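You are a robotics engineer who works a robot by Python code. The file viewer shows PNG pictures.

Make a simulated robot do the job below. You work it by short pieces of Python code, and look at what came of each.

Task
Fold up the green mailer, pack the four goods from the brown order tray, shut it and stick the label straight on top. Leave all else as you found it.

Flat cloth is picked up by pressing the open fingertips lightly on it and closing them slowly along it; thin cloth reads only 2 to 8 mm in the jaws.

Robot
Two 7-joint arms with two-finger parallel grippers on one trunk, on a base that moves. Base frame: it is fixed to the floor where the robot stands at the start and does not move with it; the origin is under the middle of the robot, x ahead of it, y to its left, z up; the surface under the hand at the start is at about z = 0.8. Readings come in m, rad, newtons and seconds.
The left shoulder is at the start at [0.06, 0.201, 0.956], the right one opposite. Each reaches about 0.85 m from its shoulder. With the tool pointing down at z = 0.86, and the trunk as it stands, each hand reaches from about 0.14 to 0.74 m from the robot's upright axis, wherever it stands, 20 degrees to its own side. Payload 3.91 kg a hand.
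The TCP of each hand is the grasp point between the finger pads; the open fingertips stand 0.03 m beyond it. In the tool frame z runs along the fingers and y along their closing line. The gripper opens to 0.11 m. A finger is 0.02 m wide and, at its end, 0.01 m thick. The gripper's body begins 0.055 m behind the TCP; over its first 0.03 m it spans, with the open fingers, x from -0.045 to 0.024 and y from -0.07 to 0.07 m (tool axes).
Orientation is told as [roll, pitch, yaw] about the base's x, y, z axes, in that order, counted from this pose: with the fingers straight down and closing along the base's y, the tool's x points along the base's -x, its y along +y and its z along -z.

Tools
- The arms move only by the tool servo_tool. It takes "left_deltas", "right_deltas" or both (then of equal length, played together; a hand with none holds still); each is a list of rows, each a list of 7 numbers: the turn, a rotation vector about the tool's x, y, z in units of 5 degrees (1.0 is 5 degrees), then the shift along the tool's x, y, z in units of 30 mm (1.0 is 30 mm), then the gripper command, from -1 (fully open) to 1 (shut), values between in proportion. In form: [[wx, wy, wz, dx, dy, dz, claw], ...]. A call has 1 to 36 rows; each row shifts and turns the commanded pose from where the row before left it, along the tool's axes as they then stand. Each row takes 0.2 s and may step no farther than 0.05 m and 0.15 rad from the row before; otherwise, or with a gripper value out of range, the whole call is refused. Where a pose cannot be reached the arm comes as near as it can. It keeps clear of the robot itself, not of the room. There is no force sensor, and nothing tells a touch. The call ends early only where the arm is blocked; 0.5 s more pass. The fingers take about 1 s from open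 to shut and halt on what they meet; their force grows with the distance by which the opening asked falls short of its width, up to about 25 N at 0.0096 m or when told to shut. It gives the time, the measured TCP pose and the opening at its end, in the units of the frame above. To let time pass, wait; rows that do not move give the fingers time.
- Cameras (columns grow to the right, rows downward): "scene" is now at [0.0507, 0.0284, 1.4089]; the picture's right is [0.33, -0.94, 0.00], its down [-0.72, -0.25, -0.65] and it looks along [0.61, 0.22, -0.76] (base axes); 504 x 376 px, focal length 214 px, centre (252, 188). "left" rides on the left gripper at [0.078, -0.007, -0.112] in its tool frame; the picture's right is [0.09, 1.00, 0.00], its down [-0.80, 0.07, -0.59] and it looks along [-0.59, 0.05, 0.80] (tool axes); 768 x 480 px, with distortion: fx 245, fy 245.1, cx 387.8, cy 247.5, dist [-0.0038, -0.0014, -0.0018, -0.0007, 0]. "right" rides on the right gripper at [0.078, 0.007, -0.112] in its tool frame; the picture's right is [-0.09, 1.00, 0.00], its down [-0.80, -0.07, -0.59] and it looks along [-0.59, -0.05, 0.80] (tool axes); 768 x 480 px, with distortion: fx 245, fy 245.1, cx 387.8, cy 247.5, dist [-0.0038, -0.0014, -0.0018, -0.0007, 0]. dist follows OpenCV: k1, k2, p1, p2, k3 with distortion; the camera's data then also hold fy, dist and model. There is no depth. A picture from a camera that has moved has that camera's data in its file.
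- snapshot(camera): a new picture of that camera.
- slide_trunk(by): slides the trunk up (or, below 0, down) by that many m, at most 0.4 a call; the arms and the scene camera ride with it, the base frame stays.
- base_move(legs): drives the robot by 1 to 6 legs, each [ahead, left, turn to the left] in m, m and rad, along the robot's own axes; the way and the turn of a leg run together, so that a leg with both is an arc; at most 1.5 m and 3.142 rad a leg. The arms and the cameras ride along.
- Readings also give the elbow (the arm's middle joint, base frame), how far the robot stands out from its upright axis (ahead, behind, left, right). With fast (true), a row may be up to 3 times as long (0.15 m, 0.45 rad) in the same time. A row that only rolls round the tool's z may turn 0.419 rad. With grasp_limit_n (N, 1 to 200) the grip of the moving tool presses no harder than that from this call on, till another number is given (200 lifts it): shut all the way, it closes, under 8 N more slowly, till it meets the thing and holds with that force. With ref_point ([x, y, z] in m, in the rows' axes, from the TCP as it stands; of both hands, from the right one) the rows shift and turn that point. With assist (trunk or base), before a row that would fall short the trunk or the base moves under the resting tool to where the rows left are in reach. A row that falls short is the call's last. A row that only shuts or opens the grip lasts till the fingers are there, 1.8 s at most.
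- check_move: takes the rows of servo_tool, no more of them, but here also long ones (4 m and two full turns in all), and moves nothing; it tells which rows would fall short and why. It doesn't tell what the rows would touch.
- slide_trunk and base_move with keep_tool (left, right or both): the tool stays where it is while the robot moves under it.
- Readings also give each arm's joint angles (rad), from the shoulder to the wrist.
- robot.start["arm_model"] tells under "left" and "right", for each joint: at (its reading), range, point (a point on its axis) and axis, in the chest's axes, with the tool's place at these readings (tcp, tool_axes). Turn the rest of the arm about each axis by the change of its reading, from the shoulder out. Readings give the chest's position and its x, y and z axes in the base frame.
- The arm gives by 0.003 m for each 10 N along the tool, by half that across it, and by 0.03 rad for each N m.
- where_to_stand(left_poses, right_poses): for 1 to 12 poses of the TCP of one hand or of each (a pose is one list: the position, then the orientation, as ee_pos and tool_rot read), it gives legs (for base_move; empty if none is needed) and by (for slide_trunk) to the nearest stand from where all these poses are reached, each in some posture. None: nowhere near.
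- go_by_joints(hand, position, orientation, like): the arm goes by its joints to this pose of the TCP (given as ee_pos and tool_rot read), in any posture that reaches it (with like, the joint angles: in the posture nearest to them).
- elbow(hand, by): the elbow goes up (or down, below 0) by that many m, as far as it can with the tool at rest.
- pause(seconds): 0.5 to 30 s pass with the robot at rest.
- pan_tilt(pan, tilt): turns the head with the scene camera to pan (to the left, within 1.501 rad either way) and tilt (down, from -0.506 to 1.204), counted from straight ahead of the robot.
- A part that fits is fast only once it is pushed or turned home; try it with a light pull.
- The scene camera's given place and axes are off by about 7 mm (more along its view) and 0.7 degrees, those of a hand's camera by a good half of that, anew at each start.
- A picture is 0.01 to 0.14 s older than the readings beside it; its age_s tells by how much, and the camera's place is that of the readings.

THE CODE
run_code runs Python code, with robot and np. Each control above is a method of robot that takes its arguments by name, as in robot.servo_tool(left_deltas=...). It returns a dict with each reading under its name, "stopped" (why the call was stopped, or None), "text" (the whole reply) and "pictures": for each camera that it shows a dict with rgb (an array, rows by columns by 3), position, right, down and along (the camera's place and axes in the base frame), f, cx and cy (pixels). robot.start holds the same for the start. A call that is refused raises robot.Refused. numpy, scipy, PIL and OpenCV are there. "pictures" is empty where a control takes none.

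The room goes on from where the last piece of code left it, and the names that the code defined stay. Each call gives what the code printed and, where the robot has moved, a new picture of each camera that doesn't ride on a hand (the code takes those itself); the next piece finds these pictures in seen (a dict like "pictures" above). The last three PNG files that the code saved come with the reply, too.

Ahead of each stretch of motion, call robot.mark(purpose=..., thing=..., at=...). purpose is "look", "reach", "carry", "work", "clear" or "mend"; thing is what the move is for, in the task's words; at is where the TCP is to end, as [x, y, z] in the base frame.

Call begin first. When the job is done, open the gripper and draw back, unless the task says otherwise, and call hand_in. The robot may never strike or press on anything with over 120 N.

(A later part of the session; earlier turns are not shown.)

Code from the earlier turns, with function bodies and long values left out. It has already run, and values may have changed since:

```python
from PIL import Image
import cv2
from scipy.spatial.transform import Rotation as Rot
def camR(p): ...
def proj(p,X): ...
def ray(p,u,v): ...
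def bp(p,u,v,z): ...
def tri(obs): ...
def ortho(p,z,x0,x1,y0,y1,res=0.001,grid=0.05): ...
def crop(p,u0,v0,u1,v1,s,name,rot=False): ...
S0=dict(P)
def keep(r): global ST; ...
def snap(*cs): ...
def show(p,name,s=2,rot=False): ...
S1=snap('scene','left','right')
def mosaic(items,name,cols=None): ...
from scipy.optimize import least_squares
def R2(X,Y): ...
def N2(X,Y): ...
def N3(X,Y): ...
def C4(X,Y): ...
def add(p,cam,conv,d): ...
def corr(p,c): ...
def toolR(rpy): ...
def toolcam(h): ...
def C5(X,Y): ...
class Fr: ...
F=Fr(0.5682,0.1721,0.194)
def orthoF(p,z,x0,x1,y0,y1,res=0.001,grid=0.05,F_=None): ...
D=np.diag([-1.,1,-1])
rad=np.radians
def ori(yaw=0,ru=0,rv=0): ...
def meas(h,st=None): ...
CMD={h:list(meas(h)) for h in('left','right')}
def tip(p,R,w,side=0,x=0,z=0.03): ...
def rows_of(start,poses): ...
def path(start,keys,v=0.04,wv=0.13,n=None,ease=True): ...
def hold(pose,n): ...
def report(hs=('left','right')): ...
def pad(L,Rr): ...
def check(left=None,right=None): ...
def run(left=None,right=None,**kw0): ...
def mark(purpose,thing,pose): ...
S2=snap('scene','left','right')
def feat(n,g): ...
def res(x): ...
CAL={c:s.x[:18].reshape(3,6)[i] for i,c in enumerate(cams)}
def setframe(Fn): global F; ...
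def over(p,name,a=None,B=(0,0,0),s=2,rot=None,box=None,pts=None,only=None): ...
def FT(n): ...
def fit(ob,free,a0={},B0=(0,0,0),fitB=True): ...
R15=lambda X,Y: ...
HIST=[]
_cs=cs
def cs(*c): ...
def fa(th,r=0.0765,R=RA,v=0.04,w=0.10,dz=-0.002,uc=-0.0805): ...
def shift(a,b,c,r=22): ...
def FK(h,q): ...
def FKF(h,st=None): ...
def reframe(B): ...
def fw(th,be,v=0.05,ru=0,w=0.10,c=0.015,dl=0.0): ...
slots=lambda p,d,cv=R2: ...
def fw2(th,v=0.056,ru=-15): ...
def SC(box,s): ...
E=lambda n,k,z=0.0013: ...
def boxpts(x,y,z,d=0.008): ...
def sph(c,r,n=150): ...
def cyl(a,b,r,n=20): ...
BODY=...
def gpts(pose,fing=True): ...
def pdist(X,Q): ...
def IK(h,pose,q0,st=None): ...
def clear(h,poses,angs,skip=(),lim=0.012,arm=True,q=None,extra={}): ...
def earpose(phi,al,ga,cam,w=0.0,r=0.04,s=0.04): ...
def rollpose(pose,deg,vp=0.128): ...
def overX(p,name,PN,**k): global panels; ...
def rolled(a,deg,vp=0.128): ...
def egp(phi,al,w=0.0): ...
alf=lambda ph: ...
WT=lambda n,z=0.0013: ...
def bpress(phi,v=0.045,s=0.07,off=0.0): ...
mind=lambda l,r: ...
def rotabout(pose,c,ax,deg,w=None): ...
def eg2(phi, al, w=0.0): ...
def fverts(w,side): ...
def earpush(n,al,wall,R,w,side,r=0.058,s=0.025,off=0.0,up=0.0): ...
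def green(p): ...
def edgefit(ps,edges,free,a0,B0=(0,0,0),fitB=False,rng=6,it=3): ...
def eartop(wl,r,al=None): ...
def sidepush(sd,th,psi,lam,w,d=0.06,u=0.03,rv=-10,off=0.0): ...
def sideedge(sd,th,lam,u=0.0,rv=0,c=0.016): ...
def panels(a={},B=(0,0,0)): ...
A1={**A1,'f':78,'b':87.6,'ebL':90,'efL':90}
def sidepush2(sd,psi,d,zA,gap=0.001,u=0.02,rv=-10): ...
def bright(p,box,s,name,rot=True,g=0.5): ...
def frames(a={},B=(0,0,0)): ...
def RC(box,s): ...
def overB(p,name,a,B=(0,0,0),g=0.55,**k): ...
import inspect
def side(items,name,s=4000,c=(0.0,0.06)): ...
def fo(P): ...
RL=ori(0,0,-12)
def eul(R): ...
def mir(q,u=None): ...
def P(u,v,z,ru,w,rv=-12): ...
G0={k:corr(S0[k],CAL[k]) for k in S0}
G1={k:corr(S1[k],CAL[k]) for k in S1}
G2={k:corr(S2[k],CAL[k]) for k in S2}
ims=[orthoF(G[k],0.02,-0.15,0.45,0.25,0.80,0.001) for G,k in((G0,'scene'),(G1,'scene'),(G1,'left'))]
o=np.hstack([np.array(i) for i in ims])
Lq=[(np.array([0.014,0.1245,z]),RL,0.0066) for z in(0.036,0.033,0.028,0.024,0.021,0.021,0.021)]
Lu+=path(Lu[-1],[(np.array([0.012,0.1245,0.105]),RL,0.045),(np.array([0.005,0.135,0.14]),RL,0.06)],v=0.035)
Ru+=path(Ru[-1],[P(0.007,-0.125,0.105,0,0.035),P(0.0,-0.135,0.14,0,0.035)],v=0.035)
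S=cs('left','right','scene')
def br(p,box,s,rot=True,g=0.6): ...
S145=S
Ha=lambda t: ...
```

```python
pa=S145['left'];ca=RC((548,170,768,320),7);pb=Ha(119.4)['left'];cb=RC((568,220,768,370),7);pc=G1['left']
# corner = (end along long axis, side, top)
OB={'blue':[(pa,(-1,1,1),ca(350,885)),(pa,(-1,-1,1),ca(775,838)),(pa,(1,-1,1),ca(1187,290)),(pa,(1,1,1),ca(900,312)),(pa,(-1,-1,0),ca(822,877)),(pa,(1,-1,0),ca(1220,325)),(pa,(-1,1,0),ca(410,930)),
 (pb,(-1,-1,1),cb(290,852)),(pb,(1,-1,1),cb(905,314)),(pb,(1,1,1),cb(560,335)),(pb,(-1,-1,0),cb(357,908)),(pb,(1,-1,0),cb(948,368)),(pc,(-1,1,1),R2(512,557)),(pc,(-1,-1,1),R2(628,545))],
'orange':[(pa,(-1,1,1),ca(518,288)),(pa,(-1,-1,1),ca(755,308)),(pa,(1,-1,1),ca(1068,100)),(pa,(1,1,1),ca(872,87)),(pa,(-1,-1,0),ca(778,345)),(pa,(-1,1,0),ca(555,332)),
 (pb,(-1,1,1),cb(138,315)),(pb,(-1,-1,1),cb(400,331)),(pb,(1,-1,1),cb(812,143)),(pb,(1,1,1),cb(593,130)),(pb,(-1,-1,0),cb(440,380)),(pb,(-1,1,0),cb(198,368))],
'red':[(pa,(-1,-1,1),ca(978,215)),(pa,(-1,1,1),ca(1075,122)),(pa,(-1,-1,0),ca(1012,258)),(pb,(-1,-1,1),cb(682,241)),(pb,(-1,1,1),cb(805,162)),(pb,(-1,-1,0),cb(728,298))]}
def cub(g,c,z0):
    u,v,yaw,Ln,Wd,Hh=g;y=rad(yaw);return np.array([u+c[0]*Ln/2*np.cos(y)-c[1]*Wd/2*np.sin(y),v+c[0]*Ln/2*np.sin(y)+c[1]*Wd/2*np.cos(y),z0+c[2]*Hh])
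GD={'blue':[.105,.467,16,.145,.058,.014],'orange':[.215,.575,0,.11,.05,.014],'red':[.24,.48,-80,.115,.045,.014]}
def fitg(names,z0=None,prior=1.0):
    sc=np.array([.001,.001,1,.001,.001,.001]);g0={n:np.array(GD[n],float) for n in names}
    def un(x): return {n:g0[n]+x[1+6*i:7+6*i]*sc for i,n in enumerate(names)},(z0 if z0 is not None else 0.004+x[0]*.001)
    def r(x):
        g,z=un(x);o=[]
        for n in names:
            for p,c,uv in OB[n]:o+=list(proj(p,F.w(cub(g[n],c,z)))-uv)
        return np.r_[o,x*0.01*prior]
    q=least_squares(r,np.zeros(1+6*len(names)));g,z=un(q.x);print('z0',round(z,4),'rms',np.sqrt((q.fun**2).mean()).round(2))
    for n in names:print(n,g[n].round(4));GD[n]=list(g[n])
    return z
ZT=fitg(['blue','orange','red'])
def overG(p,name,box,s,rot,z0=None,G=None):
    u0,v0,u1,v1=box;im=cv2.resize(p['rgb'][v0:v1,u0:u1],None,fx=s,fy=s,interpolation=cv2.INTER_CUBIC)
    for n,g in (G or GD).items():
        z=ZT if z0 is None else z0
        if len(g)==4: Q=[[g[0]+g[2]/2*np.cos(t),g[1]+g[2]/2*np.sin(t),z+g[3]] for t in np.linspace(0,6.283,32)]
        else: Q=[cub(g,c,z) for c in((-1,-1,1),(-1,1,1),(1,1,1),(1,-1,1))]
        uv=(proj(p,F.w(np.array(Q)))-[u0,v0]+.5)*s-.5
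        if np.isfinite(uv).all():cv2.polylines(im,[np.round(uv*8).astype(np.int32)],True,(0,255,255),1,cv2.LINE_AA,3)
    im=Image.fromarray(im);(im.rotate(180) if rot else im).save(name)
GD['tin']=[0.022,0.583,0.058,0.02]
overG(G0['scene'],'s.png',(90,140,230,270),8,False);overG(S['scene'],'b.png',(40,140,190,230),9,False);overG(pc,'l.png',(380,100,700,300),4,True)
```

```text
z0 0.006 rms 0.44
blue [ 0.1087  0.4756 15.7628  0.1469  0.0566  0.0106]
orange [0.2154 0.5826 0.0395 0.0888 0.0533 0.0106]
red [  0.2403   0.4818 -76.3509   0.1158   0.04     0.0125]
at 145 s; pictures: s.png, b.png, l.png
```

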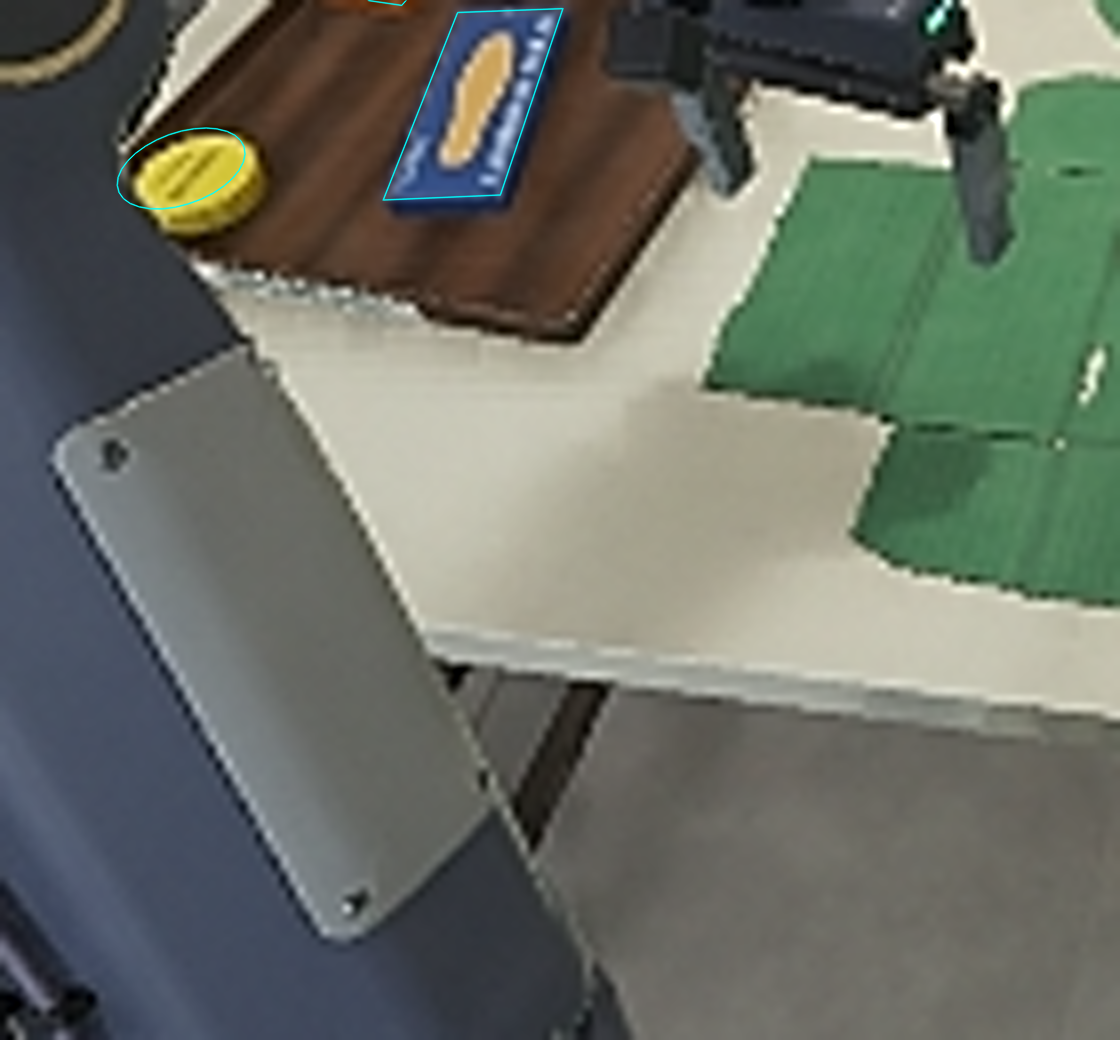

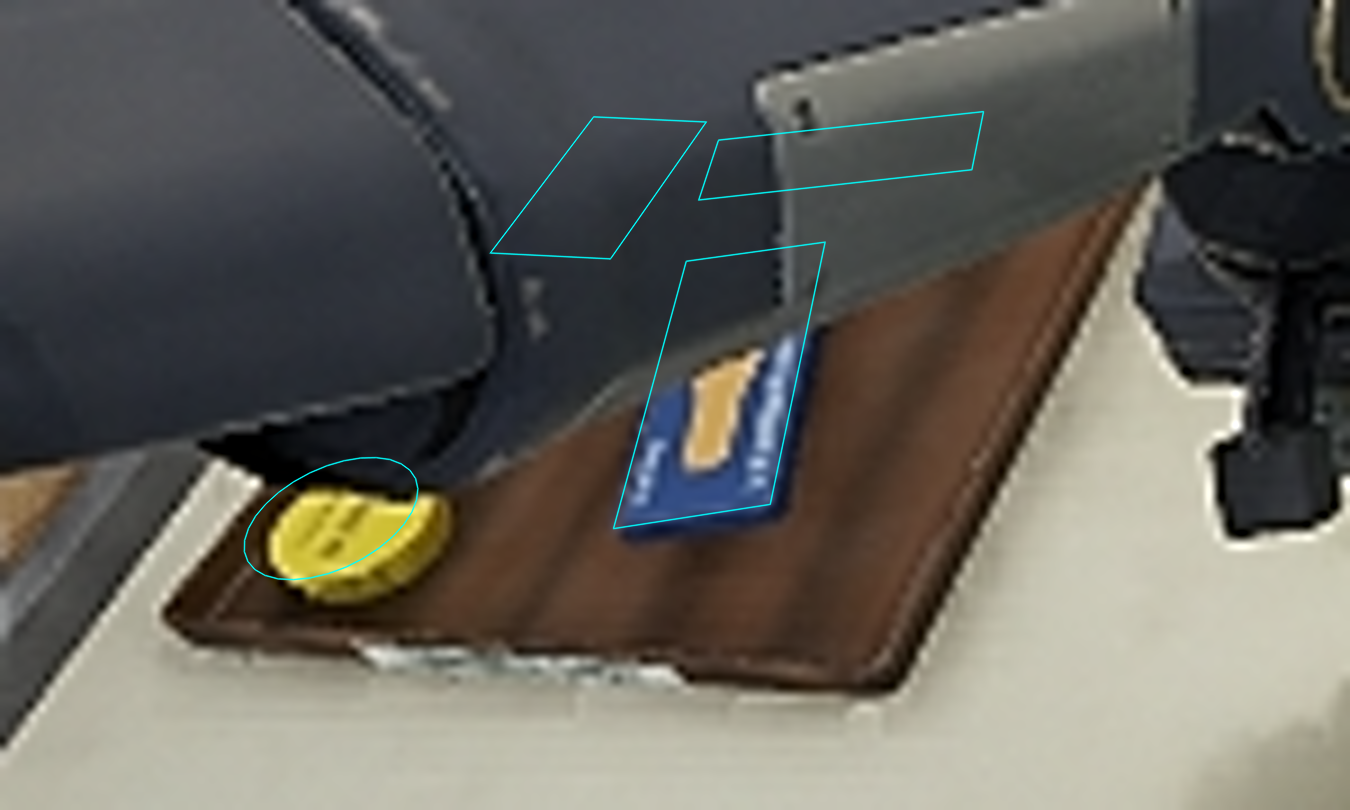

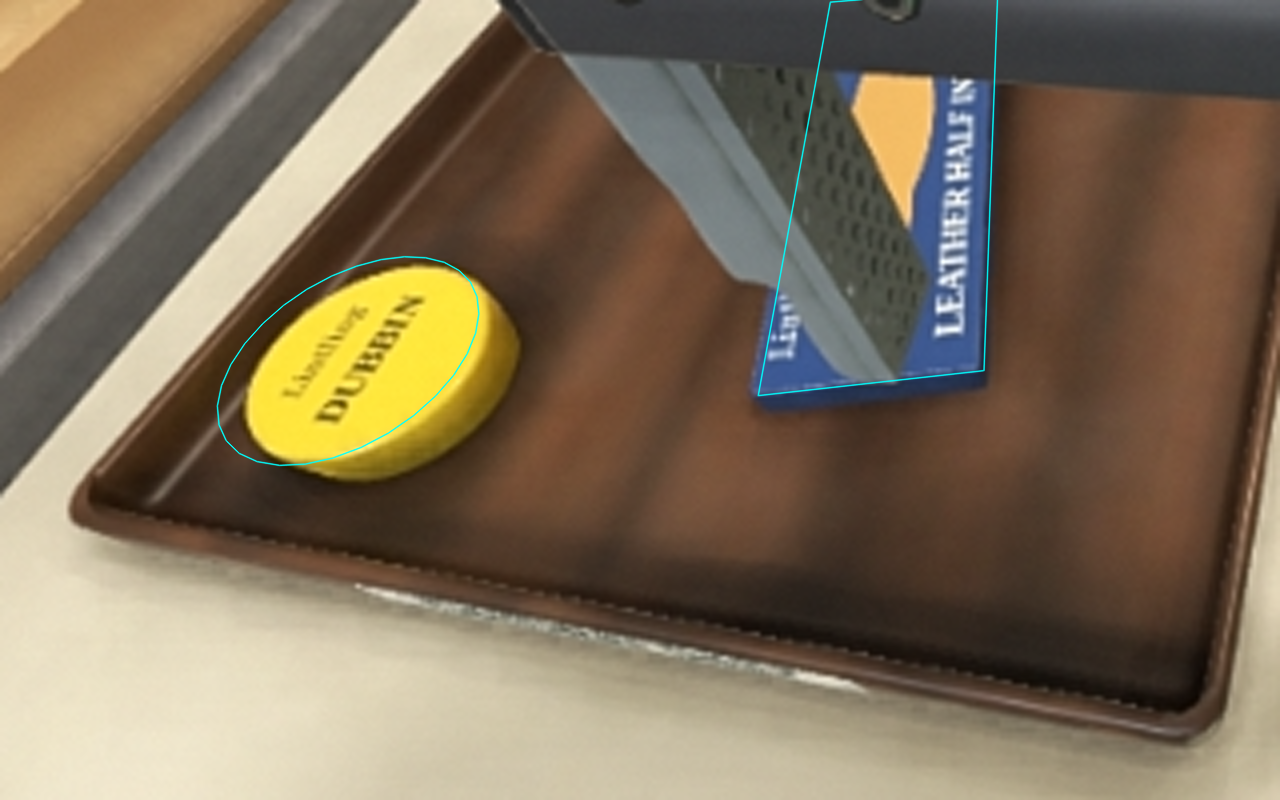

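```python
cc=RC((380,100,700,300),4)
for n,xy,z in(('floor edge',(152,502),.005),('floor edge',(345,262),.005),('floor edge',(530,55),.005),('rim',(85,500),.02),('rim',(500,20),.02),('rim FR',(1215,720),.02)):
    print(n,F.l(bp(pc,*cc(*xy),z)).round(4))
for xy in((0,627),(520,318)): print('floor edge a',F.l(bp(pa,*ca(*xy),.006)).round(4))
for xy in((0,525),(950,5)): print('rim a',F.l(bp(pa,*ca(*xy),.02)).round(4))
print(F.l(tri([(pc,*R2(735,722)),(pa,*R2(232,715))])[0]))
# tin
ring=[cc(*q) for q in((246,410),(270,350),(330,300),(420,266),(470,275),(495,315),(470,380),(400,435),(320,462),(270,452))]
for z in(.018,.021,.024):
    X=np.array([F.l(bp(pc,*q,z))[:2] for q in ring]);c=least_squares(lambda x:np.linalg.norm(X-x[:2],axis=1)-x[2],[.02,.58,.03]).x;print(z,c.round(4))
q0=np.array(ST['left_joint angles'])
for n,p,R in(('orange v',[.215,.583],ori(0,0,0)),('orange -20',[.215,.583],ori(0,0,-20)),('orange -30',[.215,.583],ori(0,0,-30)),('orange u',[.215,.583],ori(90,20,0)),('orange u',[.215,.583],ori(90,35,0)),('red',[.24,.482],ori(104,0,0)),('red',[.24,.482],ori(14,0,0)@D.T@ori(90,25,0)),('blue',[.109,.476],ori(16,0,0)),('tin',[.02,.58],ori(30,0,0))):
    for zt in(0.008,0.10):
        P_=tip([p[0],p[1],zt],R,0.07);q,e,_=IK('left',P_,q0);print(n,zt,q.round(2),round(e,1))
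print([j['range'] for j in robot.start['arm_model']['left']['joints']] if 'joints' in robot.start['arm_model']['left'] else robot.start['arm_model']['left'])
```

```text
floor edge [ 0.1267  1.5644 -0.7947]
floor edge [ 0.4376  1.5673 -0.7947]
floor edge [ 0.8099  1.5457 -0.7947]
rim [ 0.1148  1.6204 -0.7797]
rim [ 0.8587  1.616  -0.7797]
rim FR [ 0.0912  0.3925 -0.7797]
floor edge a [ 0.6713  2.3337 -0.7937]
floor edge a [ 1.0955  2.3315 -0.7937]
rim a [ 0.766   2.4483 -0.7797]
rim a [ 1.7386  2.4317 -0.7797]
[-0.02529292  0.35987992  0.00953133]
0.018 [0.3163 1.4266 0.1274]
0.021 [0.3152 1.4234 0.127 ]
0.024 [0.3141 1.4203 0.1266]
orange v 0.008 [ 0.47  1.26 -0.47  0.03  0.16  1.45 -0.61] 61.1
orange v 0.1 [ 0.43  1.14 -0.5   0.03  0.17  1.54 -0.61] 72.8
orange -20 0.008 [ 0.55  1.26 -0.29  0.03  0.21  1.33 -0.69] 15.3
orange -20 0.1 [ 0.5   1.13 -0.32  0.03  0.22  1.42 -0.66] 26.4
orange -30 0.008 [ 0.56  1.13 -0.21  0.32  0.27  1.1  -0.8 ] 0.0
orange -30 0.1 [ 0.55  1.13 -0.22  0.03  0.26  1.36 -0.71] 4.2
orange u 0.008 [ 0.38  1.31 -0.58  0.03 -0.05  1.37  1.06] 30.4
orange u 0.1 [ 0.34  1.19 -0.61  0.03 -0.04  1.46  1.02] 41.2
orange u 0.008 [ 0.33  1.37 -0.66  0.03 -0.23  1.32  1.17] 11.4
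orange u 0.1 [ 0.28  1.24 -0.68  0.03 -0.22  1.41  1.1 ] 20.0
red 0.008 [ 0.34  1.3  -0.46  0.03  0.12  1.54  1.35] 40.0
red 0.1 [ 0.29  1.18 -0.49  0.03  0.14  1.62  1.35] 52.3
red 0.008 [ 0.21  1.38 -0.64  0.03 -0.14  1.5   1.46] 27.8
red 0.1 [ 0.16  1.25 -0.67  0.03 -0.13  1.59  1.4 ] 38.2
blue 0.008 [ 0.23  0.89 -0.48  0.86  0.07  1.27 -0.31] 0.0
blue 0.1 [ 0.2   0.83 -0.5   0.69  0.06  1.51 -0.3 ] 0.0
tin 0.008 [ 0.44  0.81 -0.52  0.89  0.13  1.26 -0.33] 0.0
tin 0.1 [ 0.41  0.74 -0.54  0.73  0.11  1.49 -0.31] 0.0
{'at': [0.15603, 0.36303, -0.07889, 1.49121, -0.33283, 1.22365, -0.12462], 'range': [[-2.25147, 2.25147], [-1.46608, 2.05949], [-2.56563, 2.56563], [0.03491, 2.6529], [-2.86234, 2.86234], [-2.00713, 2.00713], [-3.00197, 3.00197]], 'point': [[0.0585, 0.1457, -0.1508], [0.0582, 0.2008, 0.0005], [0.0936, 0.2385, 0.0877], [0.1763, 0.3265, 0.2912], [0.2695, 0.3382, 0.2575], [0.4677, 0.3631, 0.1859], [0.4679, 0.3631, 0.1159]], 'axis': [[-0.0017, 0.3423, 0.9396], [-0.1547, 0.9282, -0.3384], [-0.3491, -0.3718, -0.8602], [-0.2271, 0.9241, -0.3073], [-0.934, -0.1173, 0.3375], [-0.1245, 0.9922, 0.0003], [-0.0028, -0.0007, 1.0]], 'slides': [False, False, False, False, False, False, False], 'tcp': [0.4682, 0.3632, -0.0191], 'tool_axes': [[-1.0, -0.0001, -0.0028], [-0.0001, 1.0, 0.0007], [0.0028, 0.0007, -1.0]]}
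at 145 s; pictures: none, as the robot has not moved
```

```python
def bpF(p,uv,z): return F.l(bp(p,uv[0],uv[1],z+F.o[2]))
for n,xy,z in(('floor edge',(152,502),.005),('floor edge',(345,262),.005),('floor edge',(530,55),.005),('rim',(85,500),.02),('rim',(500,20),.02),('rim FR',(1215,720),.02)):
    print(n,bpF(pc,cc(*xy),z).round(4))
for xy in((0,627),(520,318)): print('floor edge a',bpF(pa,ca(*xy),.006).round(4))
for xy in((0,525),(950,5)): print('rim a',bpF(pa,ca(*xy),.02).round(4))
for z in(.018,.021,.024):
    X=np.array([bpF(pc,q,z)[:2] for q in ring]);c=least_squares(lambda x:np.linalg.norm(X-x[:2],axis=1)-x[2],[.02,.58,.03]).x;print(z,c.round(4))
crop(S['scene'],0,200,252,376,5,'s.png')
sc_=G1['scene']
for xy in((432,918),(365,920),(1090,915)): print('foot',bpF(sc_,(xy[0]/3,xy[1]/3),-0.7997).round(3))
print('robot in F',F.l([0.0831,0.0726,0]).round(3))
def wpose(P_):
    Rw=F.R@P_[1];return list(F.w(P_[0]))+list(Rot.from_matrix(Rw@D.T).as_euler('xyz'))
print(wpose(CMD['left']),ST['left_ee_pos'],ST['left_tool_rot'])
PS=[tip([.215,.583,z],ori(90,0,0),.07) for z in(.008,.09)]+[tip([.24,.482,z],ori(104,0,0),.07) for z in(.008,.09)]+[tip([0,-.06,z],ori(0,0,0),.07) for z in(.006,.12)]
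r=robot.where_to_stand(left_poses=[[float(x) for x in wpose(p)] for p in PS]);print(r['text'])
```

```text
floor edge [-0.0154  0.6276  0.005 ]
floor edge [0.0566 0.6282 0.005 ]
floor edge [0.1427 0.6232 0.005 ]
rim [-0.0201  0.6262  0.02  ]
rim [0.1437 0.6252 0.02  ]
rim FR [-0.0253  0.3559  0.02  ]
floor edge a [0.0794 0.6211 0.006 ]
floor edge a [0.1737 0.6206 0.006 ]
rim a [0.0912 0.6218 0.02  ]
rim a [0.2971 0.6182 0.02  ]
0.018 [0.0248 0.5852 0.0282]
0.021 [0.0237 0.582  0.0279]
0.024 [0.0226 0.5788 0.0275]
foot [-0.153  0.605 -0.8  ]
foot [-0.165  0.733 -0.8  ]
foot [-0.064 -0.681 -0.8  ]
robot in F [-0.432 -0.039 -0.8  ]
[np.float64(0.4939989469276944), np.float64(0.30218551200453625), np.float64(0.9397), np.float64(1.3877787807814457e-17), np.float64(-0.2094395102393194), np.float64(0.12989389629581888)] [0.4948, 0.3029, 0.9428] [-0.002, -0.209, 0.128]
legs: [[0.225, 0.075, 0.0], [0.0, 0.0, -0.524]]
by: -0.1
at 145 s; pictures: scene, s.png
```

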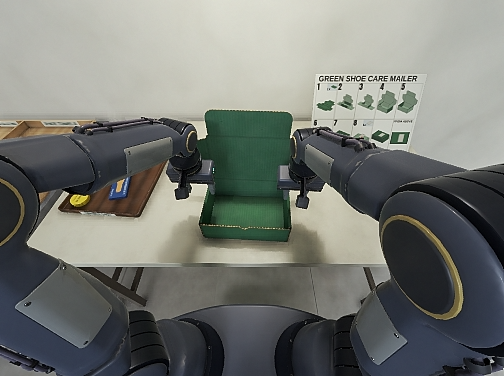

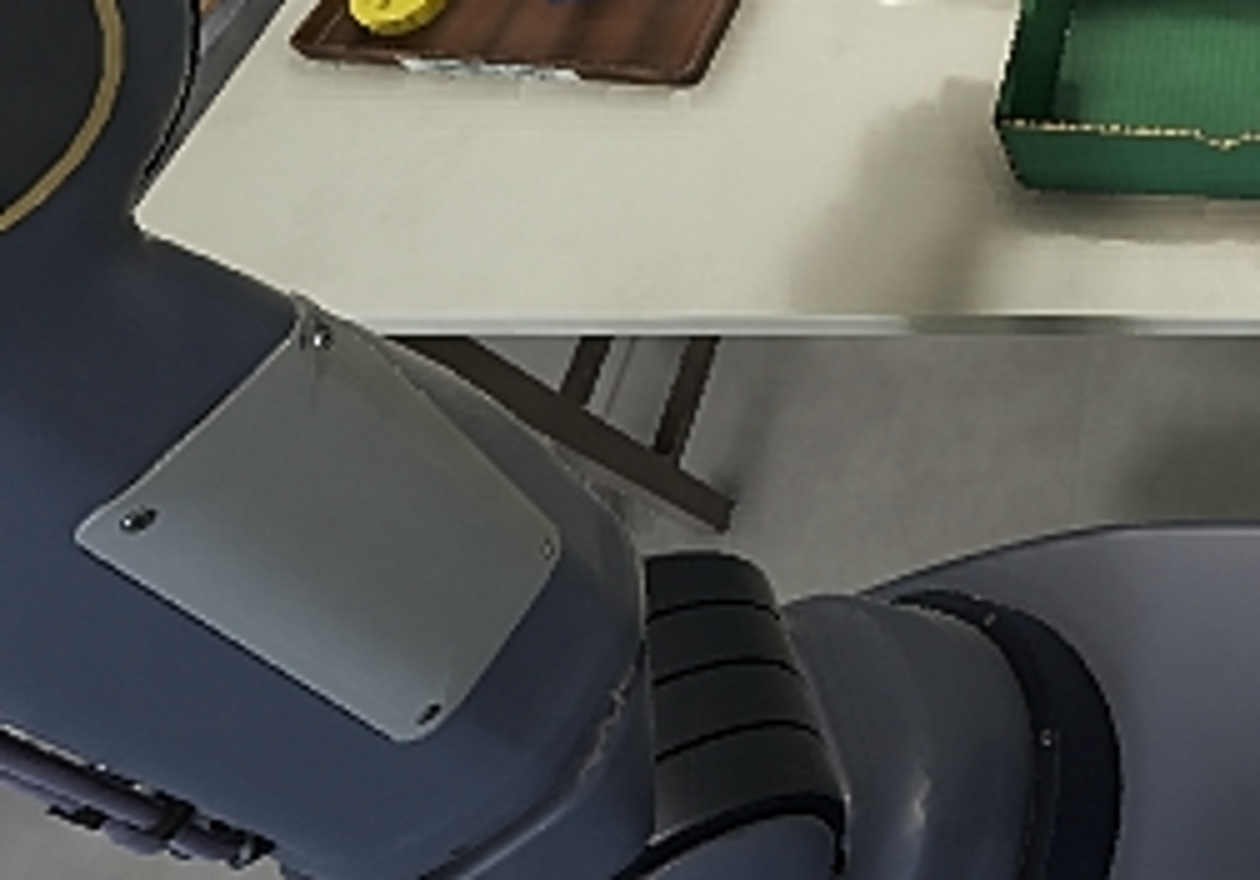

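```python
GD['tin']=[0.024,0.582,0.056,0.016]
def stAt(a,l,t=0):
    x,y,h=ST['robot x, y, heading'];c,s=np.cos(h),np.sin(h);st=dict(ST);d=np.array([a*c-l*s,a*s+l*c,0])
    Rz=Rot.from_euler('z',t).as_matrix();st['chest position']=np.array(ST['chest position'])+d;st['chest axes']=np.array(ST['chest axes'])@Rz.T;return st
T_=[('orange',[.215,.583],ori(90,0,0)),('red',[.24,.482],ori(104,0,0)),('tin',[.024,.582],ori(-45,0,0)),('putblue',[.003,-.063],ori(0,0,0))]
for leg in((0,.25,0),(.04,.22,0),(.05,.25,0),(.05,.25,-.15),(.05,.2,-.2),(.06,.28,-.1)):
    st=stAt(*leg);o=[]
    for n,p,R in T_:
        for zt in(0.008,0.07 if n!='putblue' else .12):
            q,e,_=IK('left',tip([p[0],p[1],zt],R,0.07),q0,st);o.append('%s q4 %.2f e %.0f'%(n,q[3],e))
    print(leg,o)
print(ST['stands out'],ST['trunk travel left (down, up)']);print({k:(v.min(0).round(3),v.max(0).round(3)) for k,v in BODY.items()})
```

```text
(0, 0.25, 0) ['orange q4 0.24 e 0', 'orange q4 0.03 e 5', 'red q4 0.03 e 1', 'red q4 0.03 e 9', 'tin q4 1.54 e 0', 'tin q4 1.48 e 0', 'putblue q4 0.46 e 0', 'putblue q4 0.03 e 6']
(0.04, 0.22, 0) ['orange q4 0.67 e 0', 'orange q4 0.55 e 0', 'red q4 0.67 e 0', 'red q4 0.55 e 0', 'tin q4 1.66 e 0', 'tin q4 1.59 e 0', 'putblue q4 0.90 e 0', 'putblue q4 0.68 e 0']
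(0.05, 0.25, 0) ['orange q4 0.81 e 0', 'orange q4 0.71 e 0', 'red q4 0.77 e 0', 'red q4 0.67 e 0', 'tin q4 1.74 e 0', 'tin q4 1.67 e 0', 'putblue q4 0.75 e 0', 'putblue q4 0.49 e 0']
(0.05, 0.25, -0.15) ['orange q4 0.99 e 0', 'orange q4 0.91 e 0', 'red q4 0.98 e 0', 'red q4 0.89 e 0', 'tin q4 1.83 e 0', 'tin q4 1.76 e 0', 'putblue q4 0.94 e 0', 'putblue q4 0.73 e 0']
(0.05, 0.2, -0.2) ['orange q4 0.95 e 0', 'orange q4 0.86 e 0', 'red q4 1.00 e 0', 'red q4 0.91 e 0', 'tin q4 1.77 e 0', 'tin q4 1.70 e 0', 'putblue q4 1.24 e 0', 'putblue q4 1.07 e 0']
(0.06, 0.28, -0.1) ['orange q4 1.04 e 0', 'orange q4 0.96 e 0', 'red q4 0.99 e 0', 'red q4 0.91 e 0', 'tin q4 1.88 e 0', 'tin q4 1.81 e 0', 'putblue q4 0.71 e 0', 'putblue q4 0.43 e 0']
[0.48, 0.287, 0.299, 0.289] [-0.4, 0.19]
{'rail': (array([-0.045, -0.07 , -0.11 ]), array([ 0.024,  0.07 , -0.055])), 'house': (array([-0.032, -0.064, -0.13 ]), array([ 0.032,  0.064, -0.085])), 'wrist': (array([-0.06 , -0.06 , -0.265]), array([ 0.06 ,  0.059, -0.13 ])), 'cam': (array([ 0.035, -0.022, -0.161]), array([ 0.109,  0.022, -0.1  ]))}
at 145 s; pictures: none, as the robot has not moved
```

```python
mark('reach','the four goods in the brown order tray',CMD['left'])
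r=keep(robot.base_move(legs=[[0.026,0.19,-0.2]],keep_tool='both'))
print(r['stopped'],r['time'],r['robot x, y, heading'],F.l(r['robot x, y, heading'][:2]+[0]).round(3));report()
S=cs('left','right','scene')
show(S['scene'],'s.png',3)
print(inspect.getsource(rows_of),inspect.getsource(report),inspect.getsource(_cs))
```

```text
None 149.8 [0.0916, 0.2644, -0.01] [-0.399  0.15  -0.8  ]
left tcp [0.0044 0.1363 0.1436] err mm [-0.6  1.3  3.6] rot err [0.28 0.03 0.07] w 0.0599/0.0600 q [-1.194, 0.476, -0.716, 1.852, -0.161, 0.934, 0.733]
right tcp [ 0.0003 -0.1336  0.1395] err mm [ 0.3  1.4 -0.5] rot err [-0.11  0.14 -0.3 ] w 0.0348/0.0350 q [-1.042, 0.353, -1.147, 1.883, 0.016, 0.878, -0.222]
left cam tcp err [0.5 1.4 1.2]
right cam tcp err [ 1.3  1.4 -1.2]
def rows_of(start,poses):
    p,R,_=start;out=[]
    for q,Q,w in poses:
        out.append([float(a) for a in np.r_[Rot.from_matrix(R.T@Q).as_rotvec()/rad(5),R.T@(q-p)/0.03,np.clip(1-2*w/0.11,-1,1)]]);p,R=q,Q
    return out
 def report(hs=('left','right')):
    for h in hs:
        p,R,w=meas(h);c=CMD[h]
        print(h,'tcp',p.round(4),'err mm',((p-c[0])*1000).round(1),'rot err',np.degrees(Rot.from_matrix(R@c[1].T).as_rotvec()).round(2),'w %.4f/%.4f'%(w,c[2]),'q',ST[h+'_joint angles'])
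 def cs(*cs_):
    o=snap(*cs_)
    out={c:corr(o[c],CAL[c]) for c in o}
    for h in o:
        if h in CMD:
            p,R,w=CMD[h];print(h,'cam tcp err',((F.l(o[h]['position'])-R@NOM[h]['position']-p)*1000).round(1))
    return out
at 150 s; pictures: scene, s.png
```

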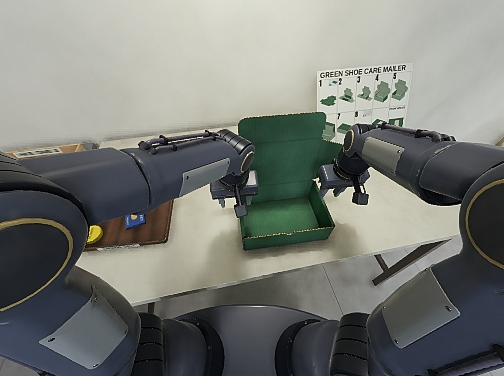

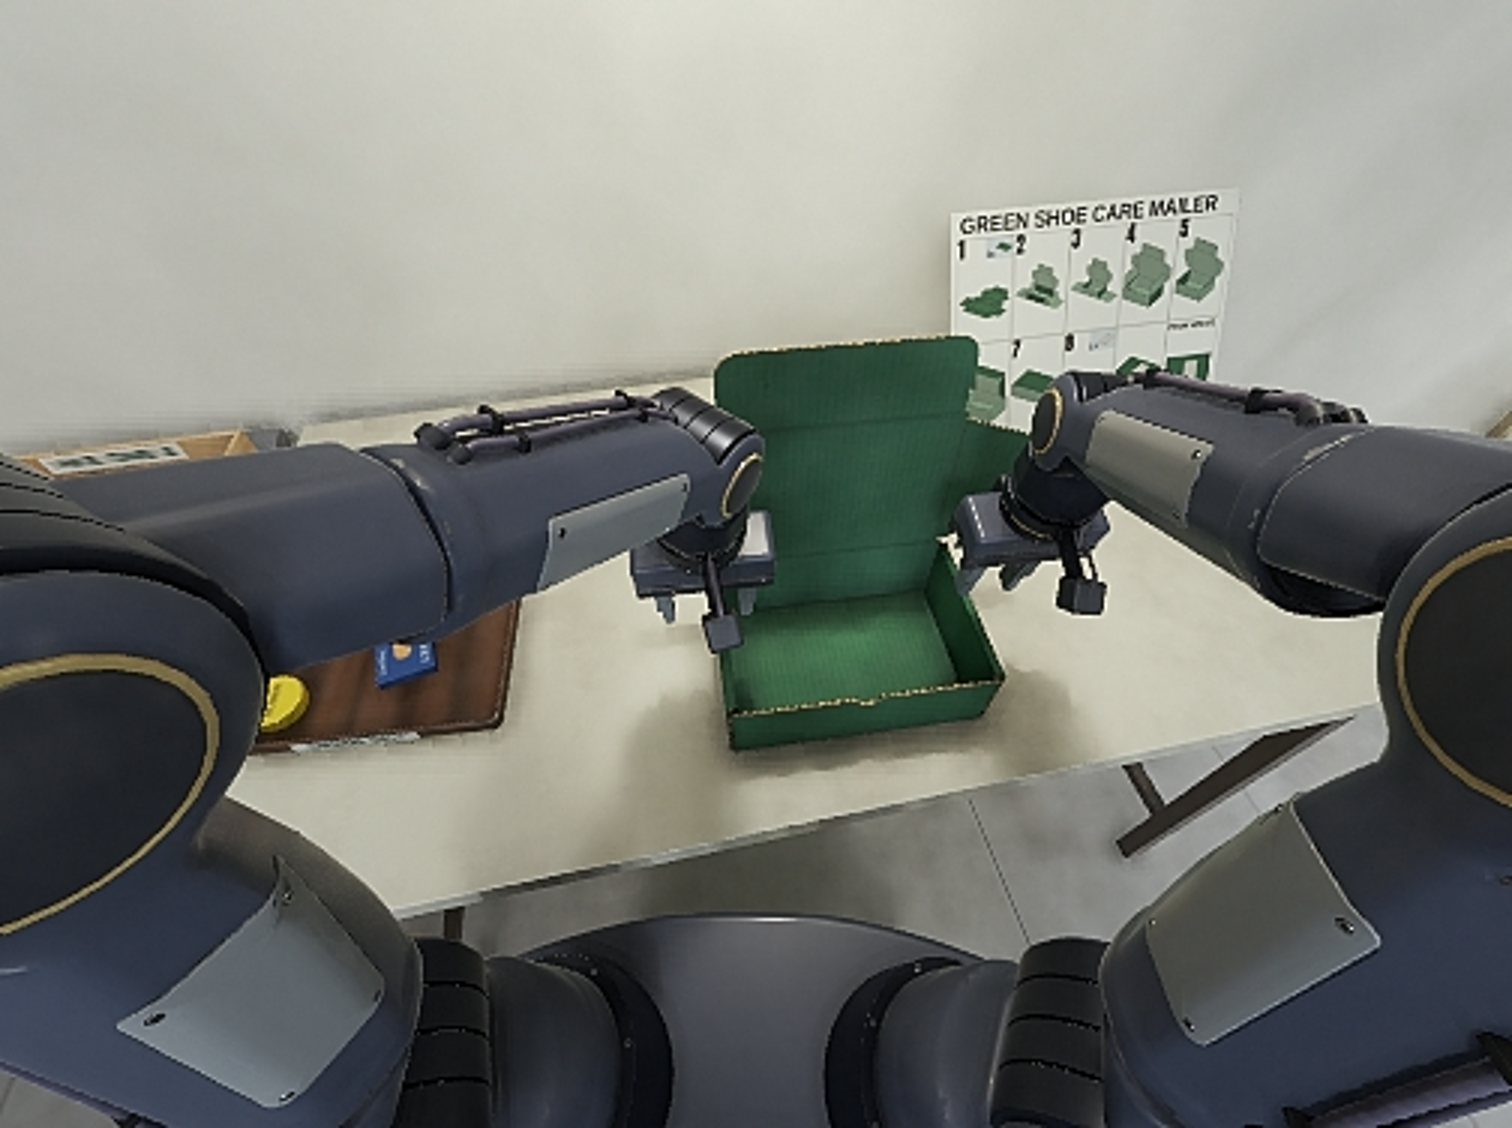

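```python
A1.update({'f':87,'b':86,'sR':90,'iR':180,'pR':90,'efR':90,'ebR':90})
g=GD['blue'];Rg=ori(g[2],0,0)
H=tip([g[0],g[1],0.045],Rg,0.08)
Lq=path(CMD['left'],[(np.array([0.02,0.28,0.14]),ori(6,0,-7),0.07),(np.array([0.09,0.45,0.11]),ori(14,0,-1),0.08),H],v=0.042)
Rq=path(CMD['right'],[P(-0.05,-0.29,0.15,0,0.035)],v=0.03)
clear('left',Lq,A1,lim=0.025);check(Lq,Rq)
mark('reach','blue insole pack',tip([g[0],g[1],0.008],Rg,0.08))
run(Lq,Rq)
S=cs('left','scene')
overG(S['left'],'l.png',(0,0,768,480),2,True)
```

```text
0 [0.006 0.158 0.14 ] q [-1.11  0.42 -0.66  1.89 -0.21  0.93  0.74] | f-/sL 22, f-/iL 22, f-/pL 22
1 [0.007 0.186 0.14 ] q [-1.03  0.35 -0.61  1.92 -0.26  0.94  0.74] | 
2 [0.011 0.217 0.14 ] q [-0.92  0.29 -0.57  1.94 -0.3   0.96  0.72] | 
3 [0.015 0.251 0.14 ] q [-0.81  0.23 -0.54  1.95 -0.33  0.98  0.67] | 
4 [0.021 0.286 0.14 ] q [-0.69  0.19 -0.51  1.95 -0.34  1.    0.6 ] | 
5 [0.031 0.323 0.138] q [-0.56  0.17 -0.49  1.92 -0.34  1.02  0.51] | 
6 [0.045 0.361 0.134] q [-0.41  0.19 -0.47  1.87 -0.32  1.03  0.41] | 
7 [0.061 0.396 0.127] q [-0.27  0.23 -0.44  1.8  -0.29  1.05  0.31] | 
8 [0.076 0.425 0.119] q [-0.15  0.27 -0.4   1.72 -0.26  1.06  0.23] | 
9 [0.089 0.448 0.111] q [-0.04  0.32 -0.37  1.65 -0.25  1.07  0.19] | 
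10 [0.1   0.464 0.095] q [ 0.04  0.38 -0.33  1.61 -0.24  1.06  0.16] | 
11 [0.109 0.476 0.075] q [ 0.11  0.43 -0.3   1.58 -0.24  1.03  0.15] | 
12 rows every row is in reach
t 153.0
left tcp [0.1076 0.4781 0.0808] err mm [-1.1  2.5  5.8] rot err [0.39 0.11 0.11] w 0.0797/0.0800 q [-0.267, 0.525, -0.85, 1.576, 0.082, 1.031, -0.098]
right tcp [-0.0499 -0.2872  0.1516] err mm [0.1 2.8 1.6] rot err [-0.11  0.14 -0.3 ] w 0.0348/0.0350 q [-0.712, 0.171, -1.192, 1.777, -0.044, 0.97, -0.6]
left cam tcp err [-1.7  1.8  4.7]
at 153 s; pictures: scene, l.png
```

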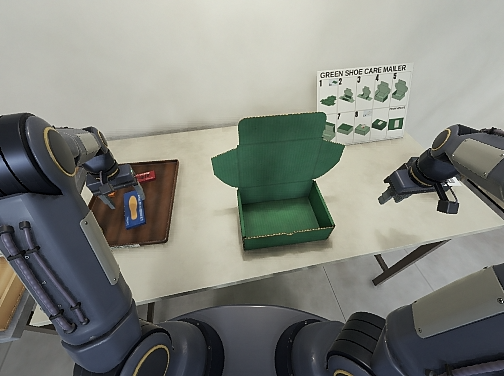

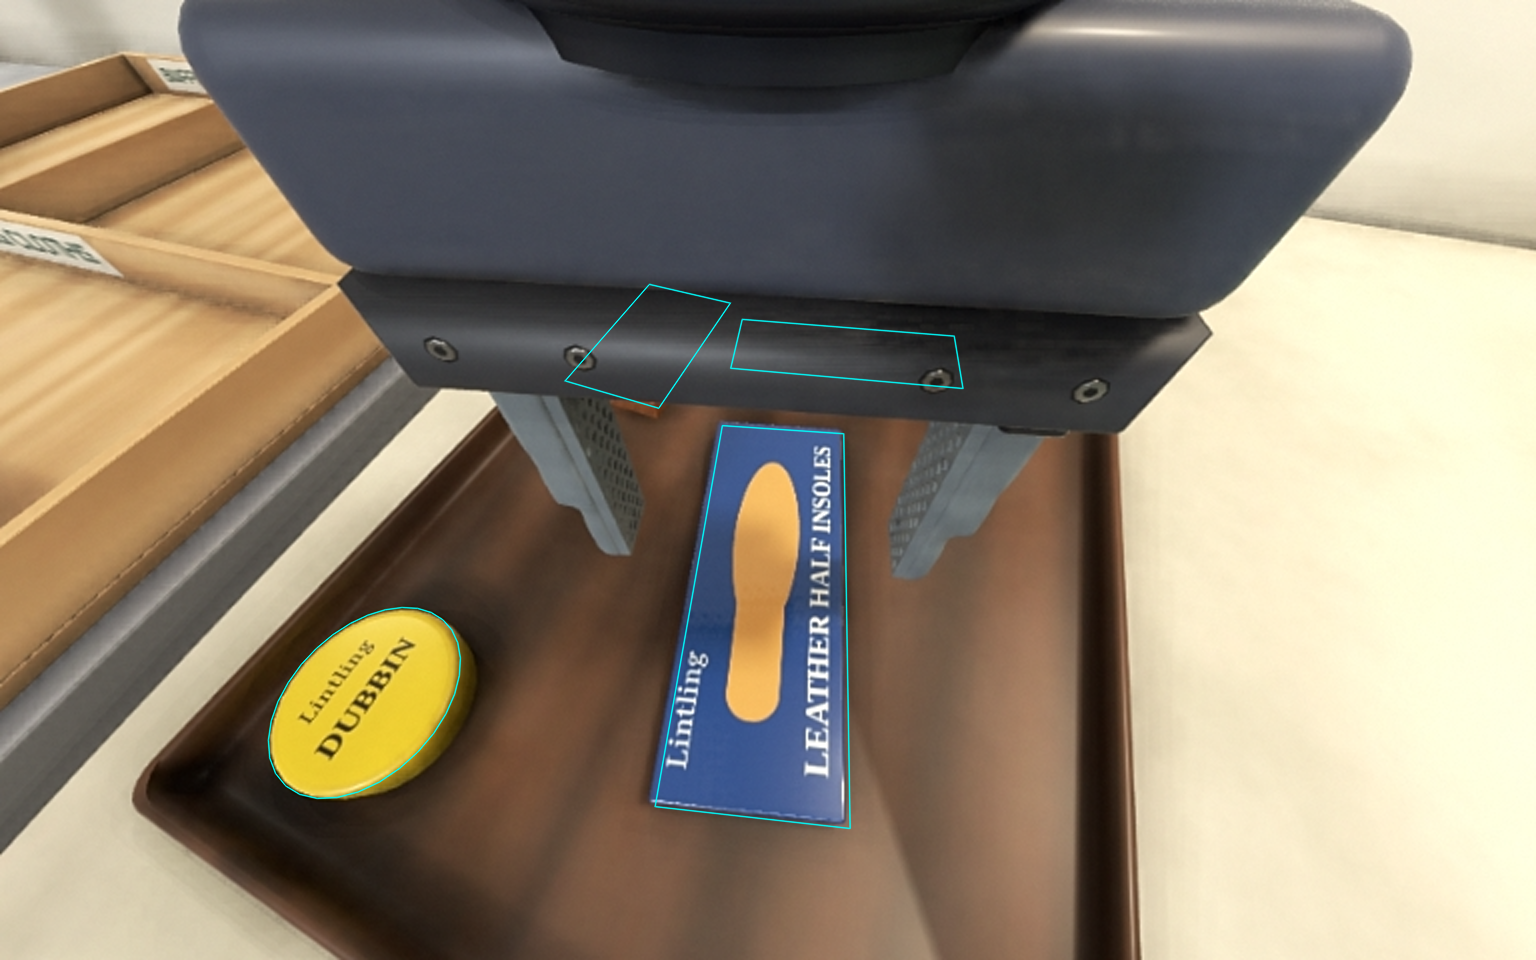

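```python
p=S['left']
OB['blue']+=[(p,(-1,1,1),R2(650,801)),(p,(-1,-1,1),R2(843,821)),(p,(1,-1,1),R2(843,431)),(p,(1,1,1),R2(719,423))]
OB['orange']+=[(p,(-1,-1,0),R2(658,417))]
ZT=fitg(['blue','orange','red'])
CMD['left'][0]=CMD['left'][0]+np.array([-0.0012,0.0018,0.0045])
CMD['right'][0]=CMD['right'][0]+np.array([0.0,0.002,0.0005])
g=GD['blue'];Rg=ori(g[2],0,0);zt=ZT+0.0025
Gp=tip([g[0],g[1],zt],Rg,0.074)
Lq=path(CMD['left'],[Gp],v=0.018)+[(Gp[0],Rg,g[4]-0.0065)]
mark('reach','blue insole pack',Gp)
run(Lq,None)
S=cs('left');overG(S['left'],'l.png',(0,0,768,480),2,True)
```

```text
z0 0.0048 rms 0.52
blue [ 0.1099  0.4776 15.7236  0.1478  0.0569  0.0106]
orange [0.2182 0.5867 0.3664 0.0898 0.0533 0.0102]
red [  0.2419   0.4837 -76.5414   0.1166   0.04     0.0127]
t 154.9
left tcp [0.1107 0.4781 0.0384] err mm [0.8 0.5 1.1] rot err [0.39 0.11 0.15] w 0.0563/0.0504 q [-0.197, 0.597, -0.805, 1.606, 0.126, 0.927, -0.127]
right tcp [-0.0499 -0.2872  0.1516] err mm [0.1 0.8 1.1] rot err [-0.11  0.14 -0.3 ] w 0.0348/0.0350 q [-0.712, 0.171, -1.192, 1.777, -0.044, 0.97, -0.6]
left cam tcp err [ 2.   0.4 -0.1]
at 155 s; pictures: scene, l.png
```

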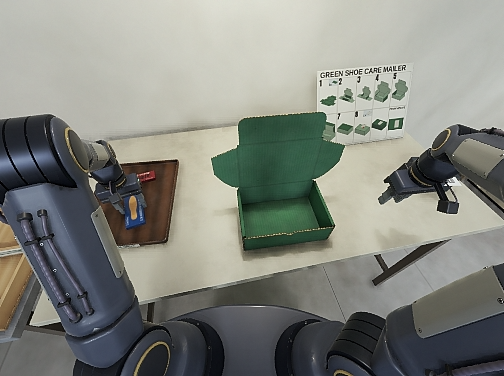

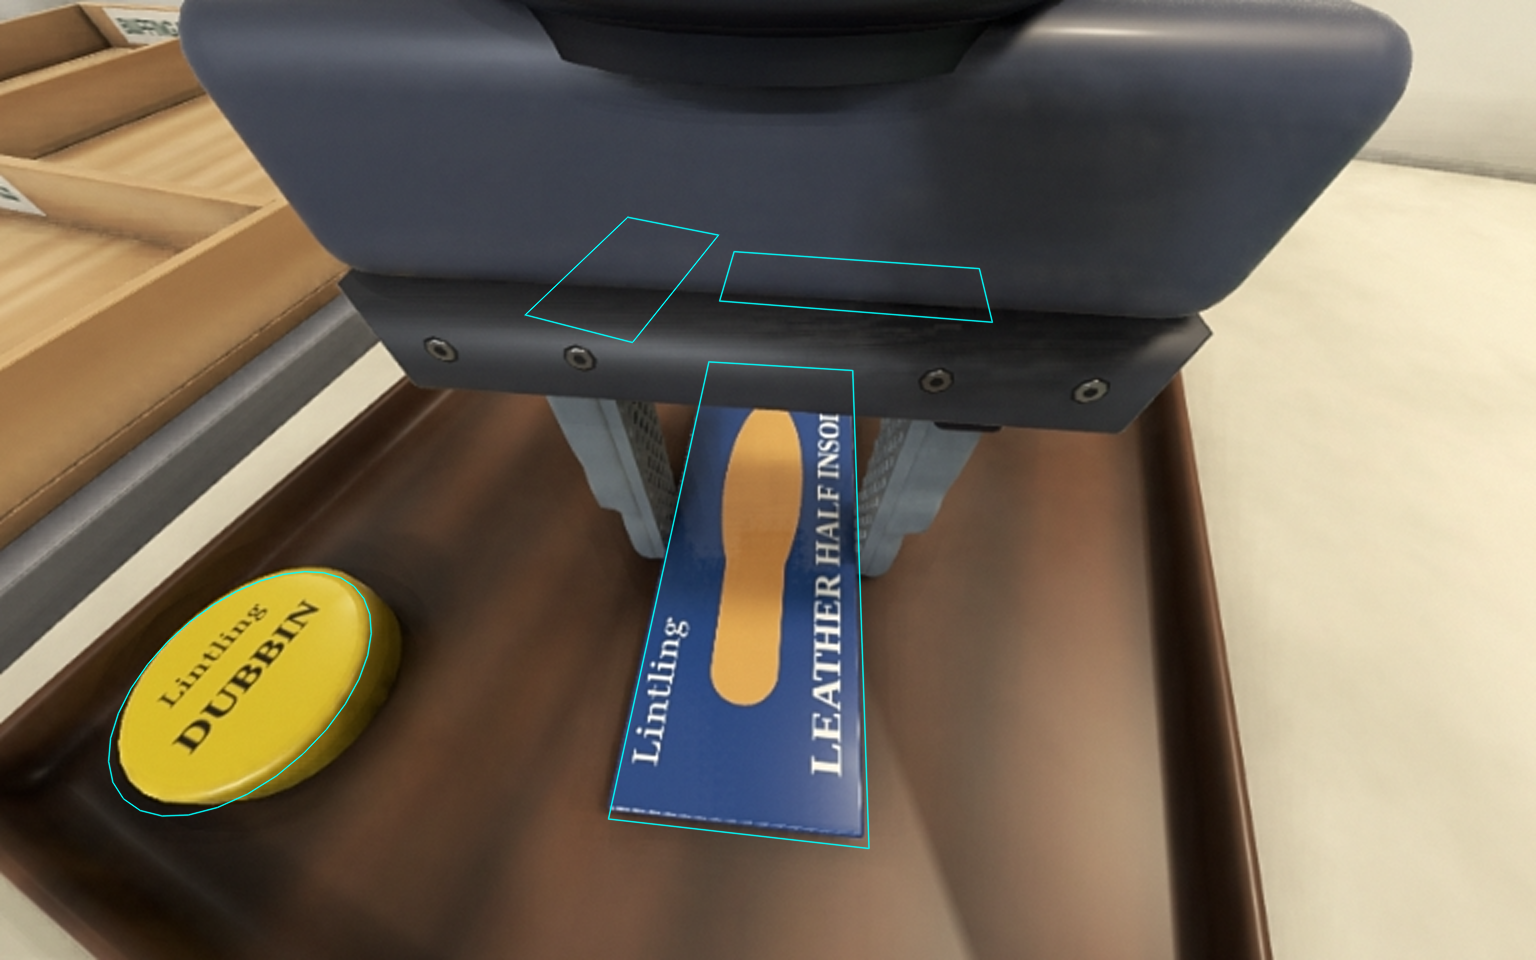

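```python
w=CMD['left'][2]
H=tip([0.0,-0.063,0.102],ori(0,0,0),w)
Lq=path(CMD['left'],[tip([0.105,0.468,0.05],ori(15,0,0),w),tip([0.03,0.33,0.11],ori(6,0,0),w),tip([-0.02,0.19,0.118],ori(0,0,0),w),tip([-0.012,0.0,0.115],ori(0,0,0),w),H],v=0.042)
clear('left',Lq,A1,lim=0.02);check(Lq,None)
mark('carry','blue insole pack',tip([0.002,-0.063,0.006],ori(0,0,0),w))
run(Lq,None)
S=cs('left','right','scene')
over(S['left'],'l.png',A1,(0,0,0),2);over(S['scene'],'s.png',A1,(0,0,0),6,box=(200,110,370,265));over(S['right'],'r.png',A1,(0,0,0),2)
```

```text
0 [0.108 0.474 0.064] q [-0.19  0.53 -0.74  1.6   0.04  0.98 -0.06] | 
1 [0.104 0.466 0.084] q [-0.19  0.46 -0.67  1.6  -0.04  1.03  0.  ] | 
2 [0.094 0.449 0.1  ] q [-0.2   0.4  -0.6   1.63 -0.12  1.06  0.07] | 
3 [0.079 0.423 0.115] q [-0.23  0.33 -0.52  1.69 -0.2   1.08  0.16] | 
4 [0.06  0.39  0.127] q [-0.28  0.26 -0.43  1.76 -0.27  1.11  0.27] | 
5 [0.041 0.353 0.137] q [-0.32  0.21 -0.35  1.82 -0.31  1.13  0.39] | 
6 [0.024 0.317 0.141] q [-0.37  0.2  -0.27  1.87 -0.33  1.14  0.49] | 
7 [0.006 0.28  0.144] q [-0.42  0.2  -0.19  1.9  -0.33  1.15  0.59] | 
8 [-0.01   0.241  0.147] q [-0.48  0.22 -0.13  1.92 -0.33  1.15  0.69] | 
9 [-0.019  0.201  0.148] q [-0.54  0.27 -0.08  1.89 -0.32  1.16  0.77] | 
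10 [-0.02   0.162  0.148] q [-0.6   0.36 -0.04  1.83 -0.31  1.16  0.85] | 
11 [-0.019  0.123  0.148] q [-0.65  0.44 -0.02  1.75 -0.3   1.17  0.91] | 
12 [-0.017  0.084  0.147] q [-0.69  0.53 -0.    1.66 -0.29  1.19  0.97] | 
13 [-0.015  0.049  0.146] q [-0.73  0.62  0.01  1.56 -0.28  1.21  1.01] | 
14 [-0.013  0.016  0.146] q [-0.76  0.7   0.01  1.46 -0.27  1.24  1.04] | 
15 [-0.01  -0.014  0.144] q [-0.79  0.78  0.02  1.36 -0.26  1.27  1.05] | 
16 [-0.005 -0.04   0.138] q [-0.81  0.86  0.02  1.26 -0.26  1.3   1.06] | 
17 [-0.    -0.063  0.132] q [-0.82  0.93  0.02  1.16 -0.25  1.32  1.07] | 
18 rows every row is in reach
t 159.7
left tcp [ 0.0003 -0.0625  0.1322] err mm [0.3 0.5 0.2] rot err [0.29 0.   0.06] w 0.0563/0.0504 q [-1.1, 0.984, -0.524, 1.168, 0.176, 1.314, 0.81]
right tcp [-0.0502 -0.2903  0.1513] err mm [-0.2 -2.3  0.8] rot err [-0.11  0.14 -0.3 ] w 0.0348/0.0350 q [-0.738, 0.18, -1.229, 1.777, -0.026, 0.972, -0.616]
left cam tcp err [ 1.   0.2 -3. ]
right cam tcp err [ 0.3 -1.3 -0.6]
at 160 s; pictures: scene, l.png, s.png, r.png
```

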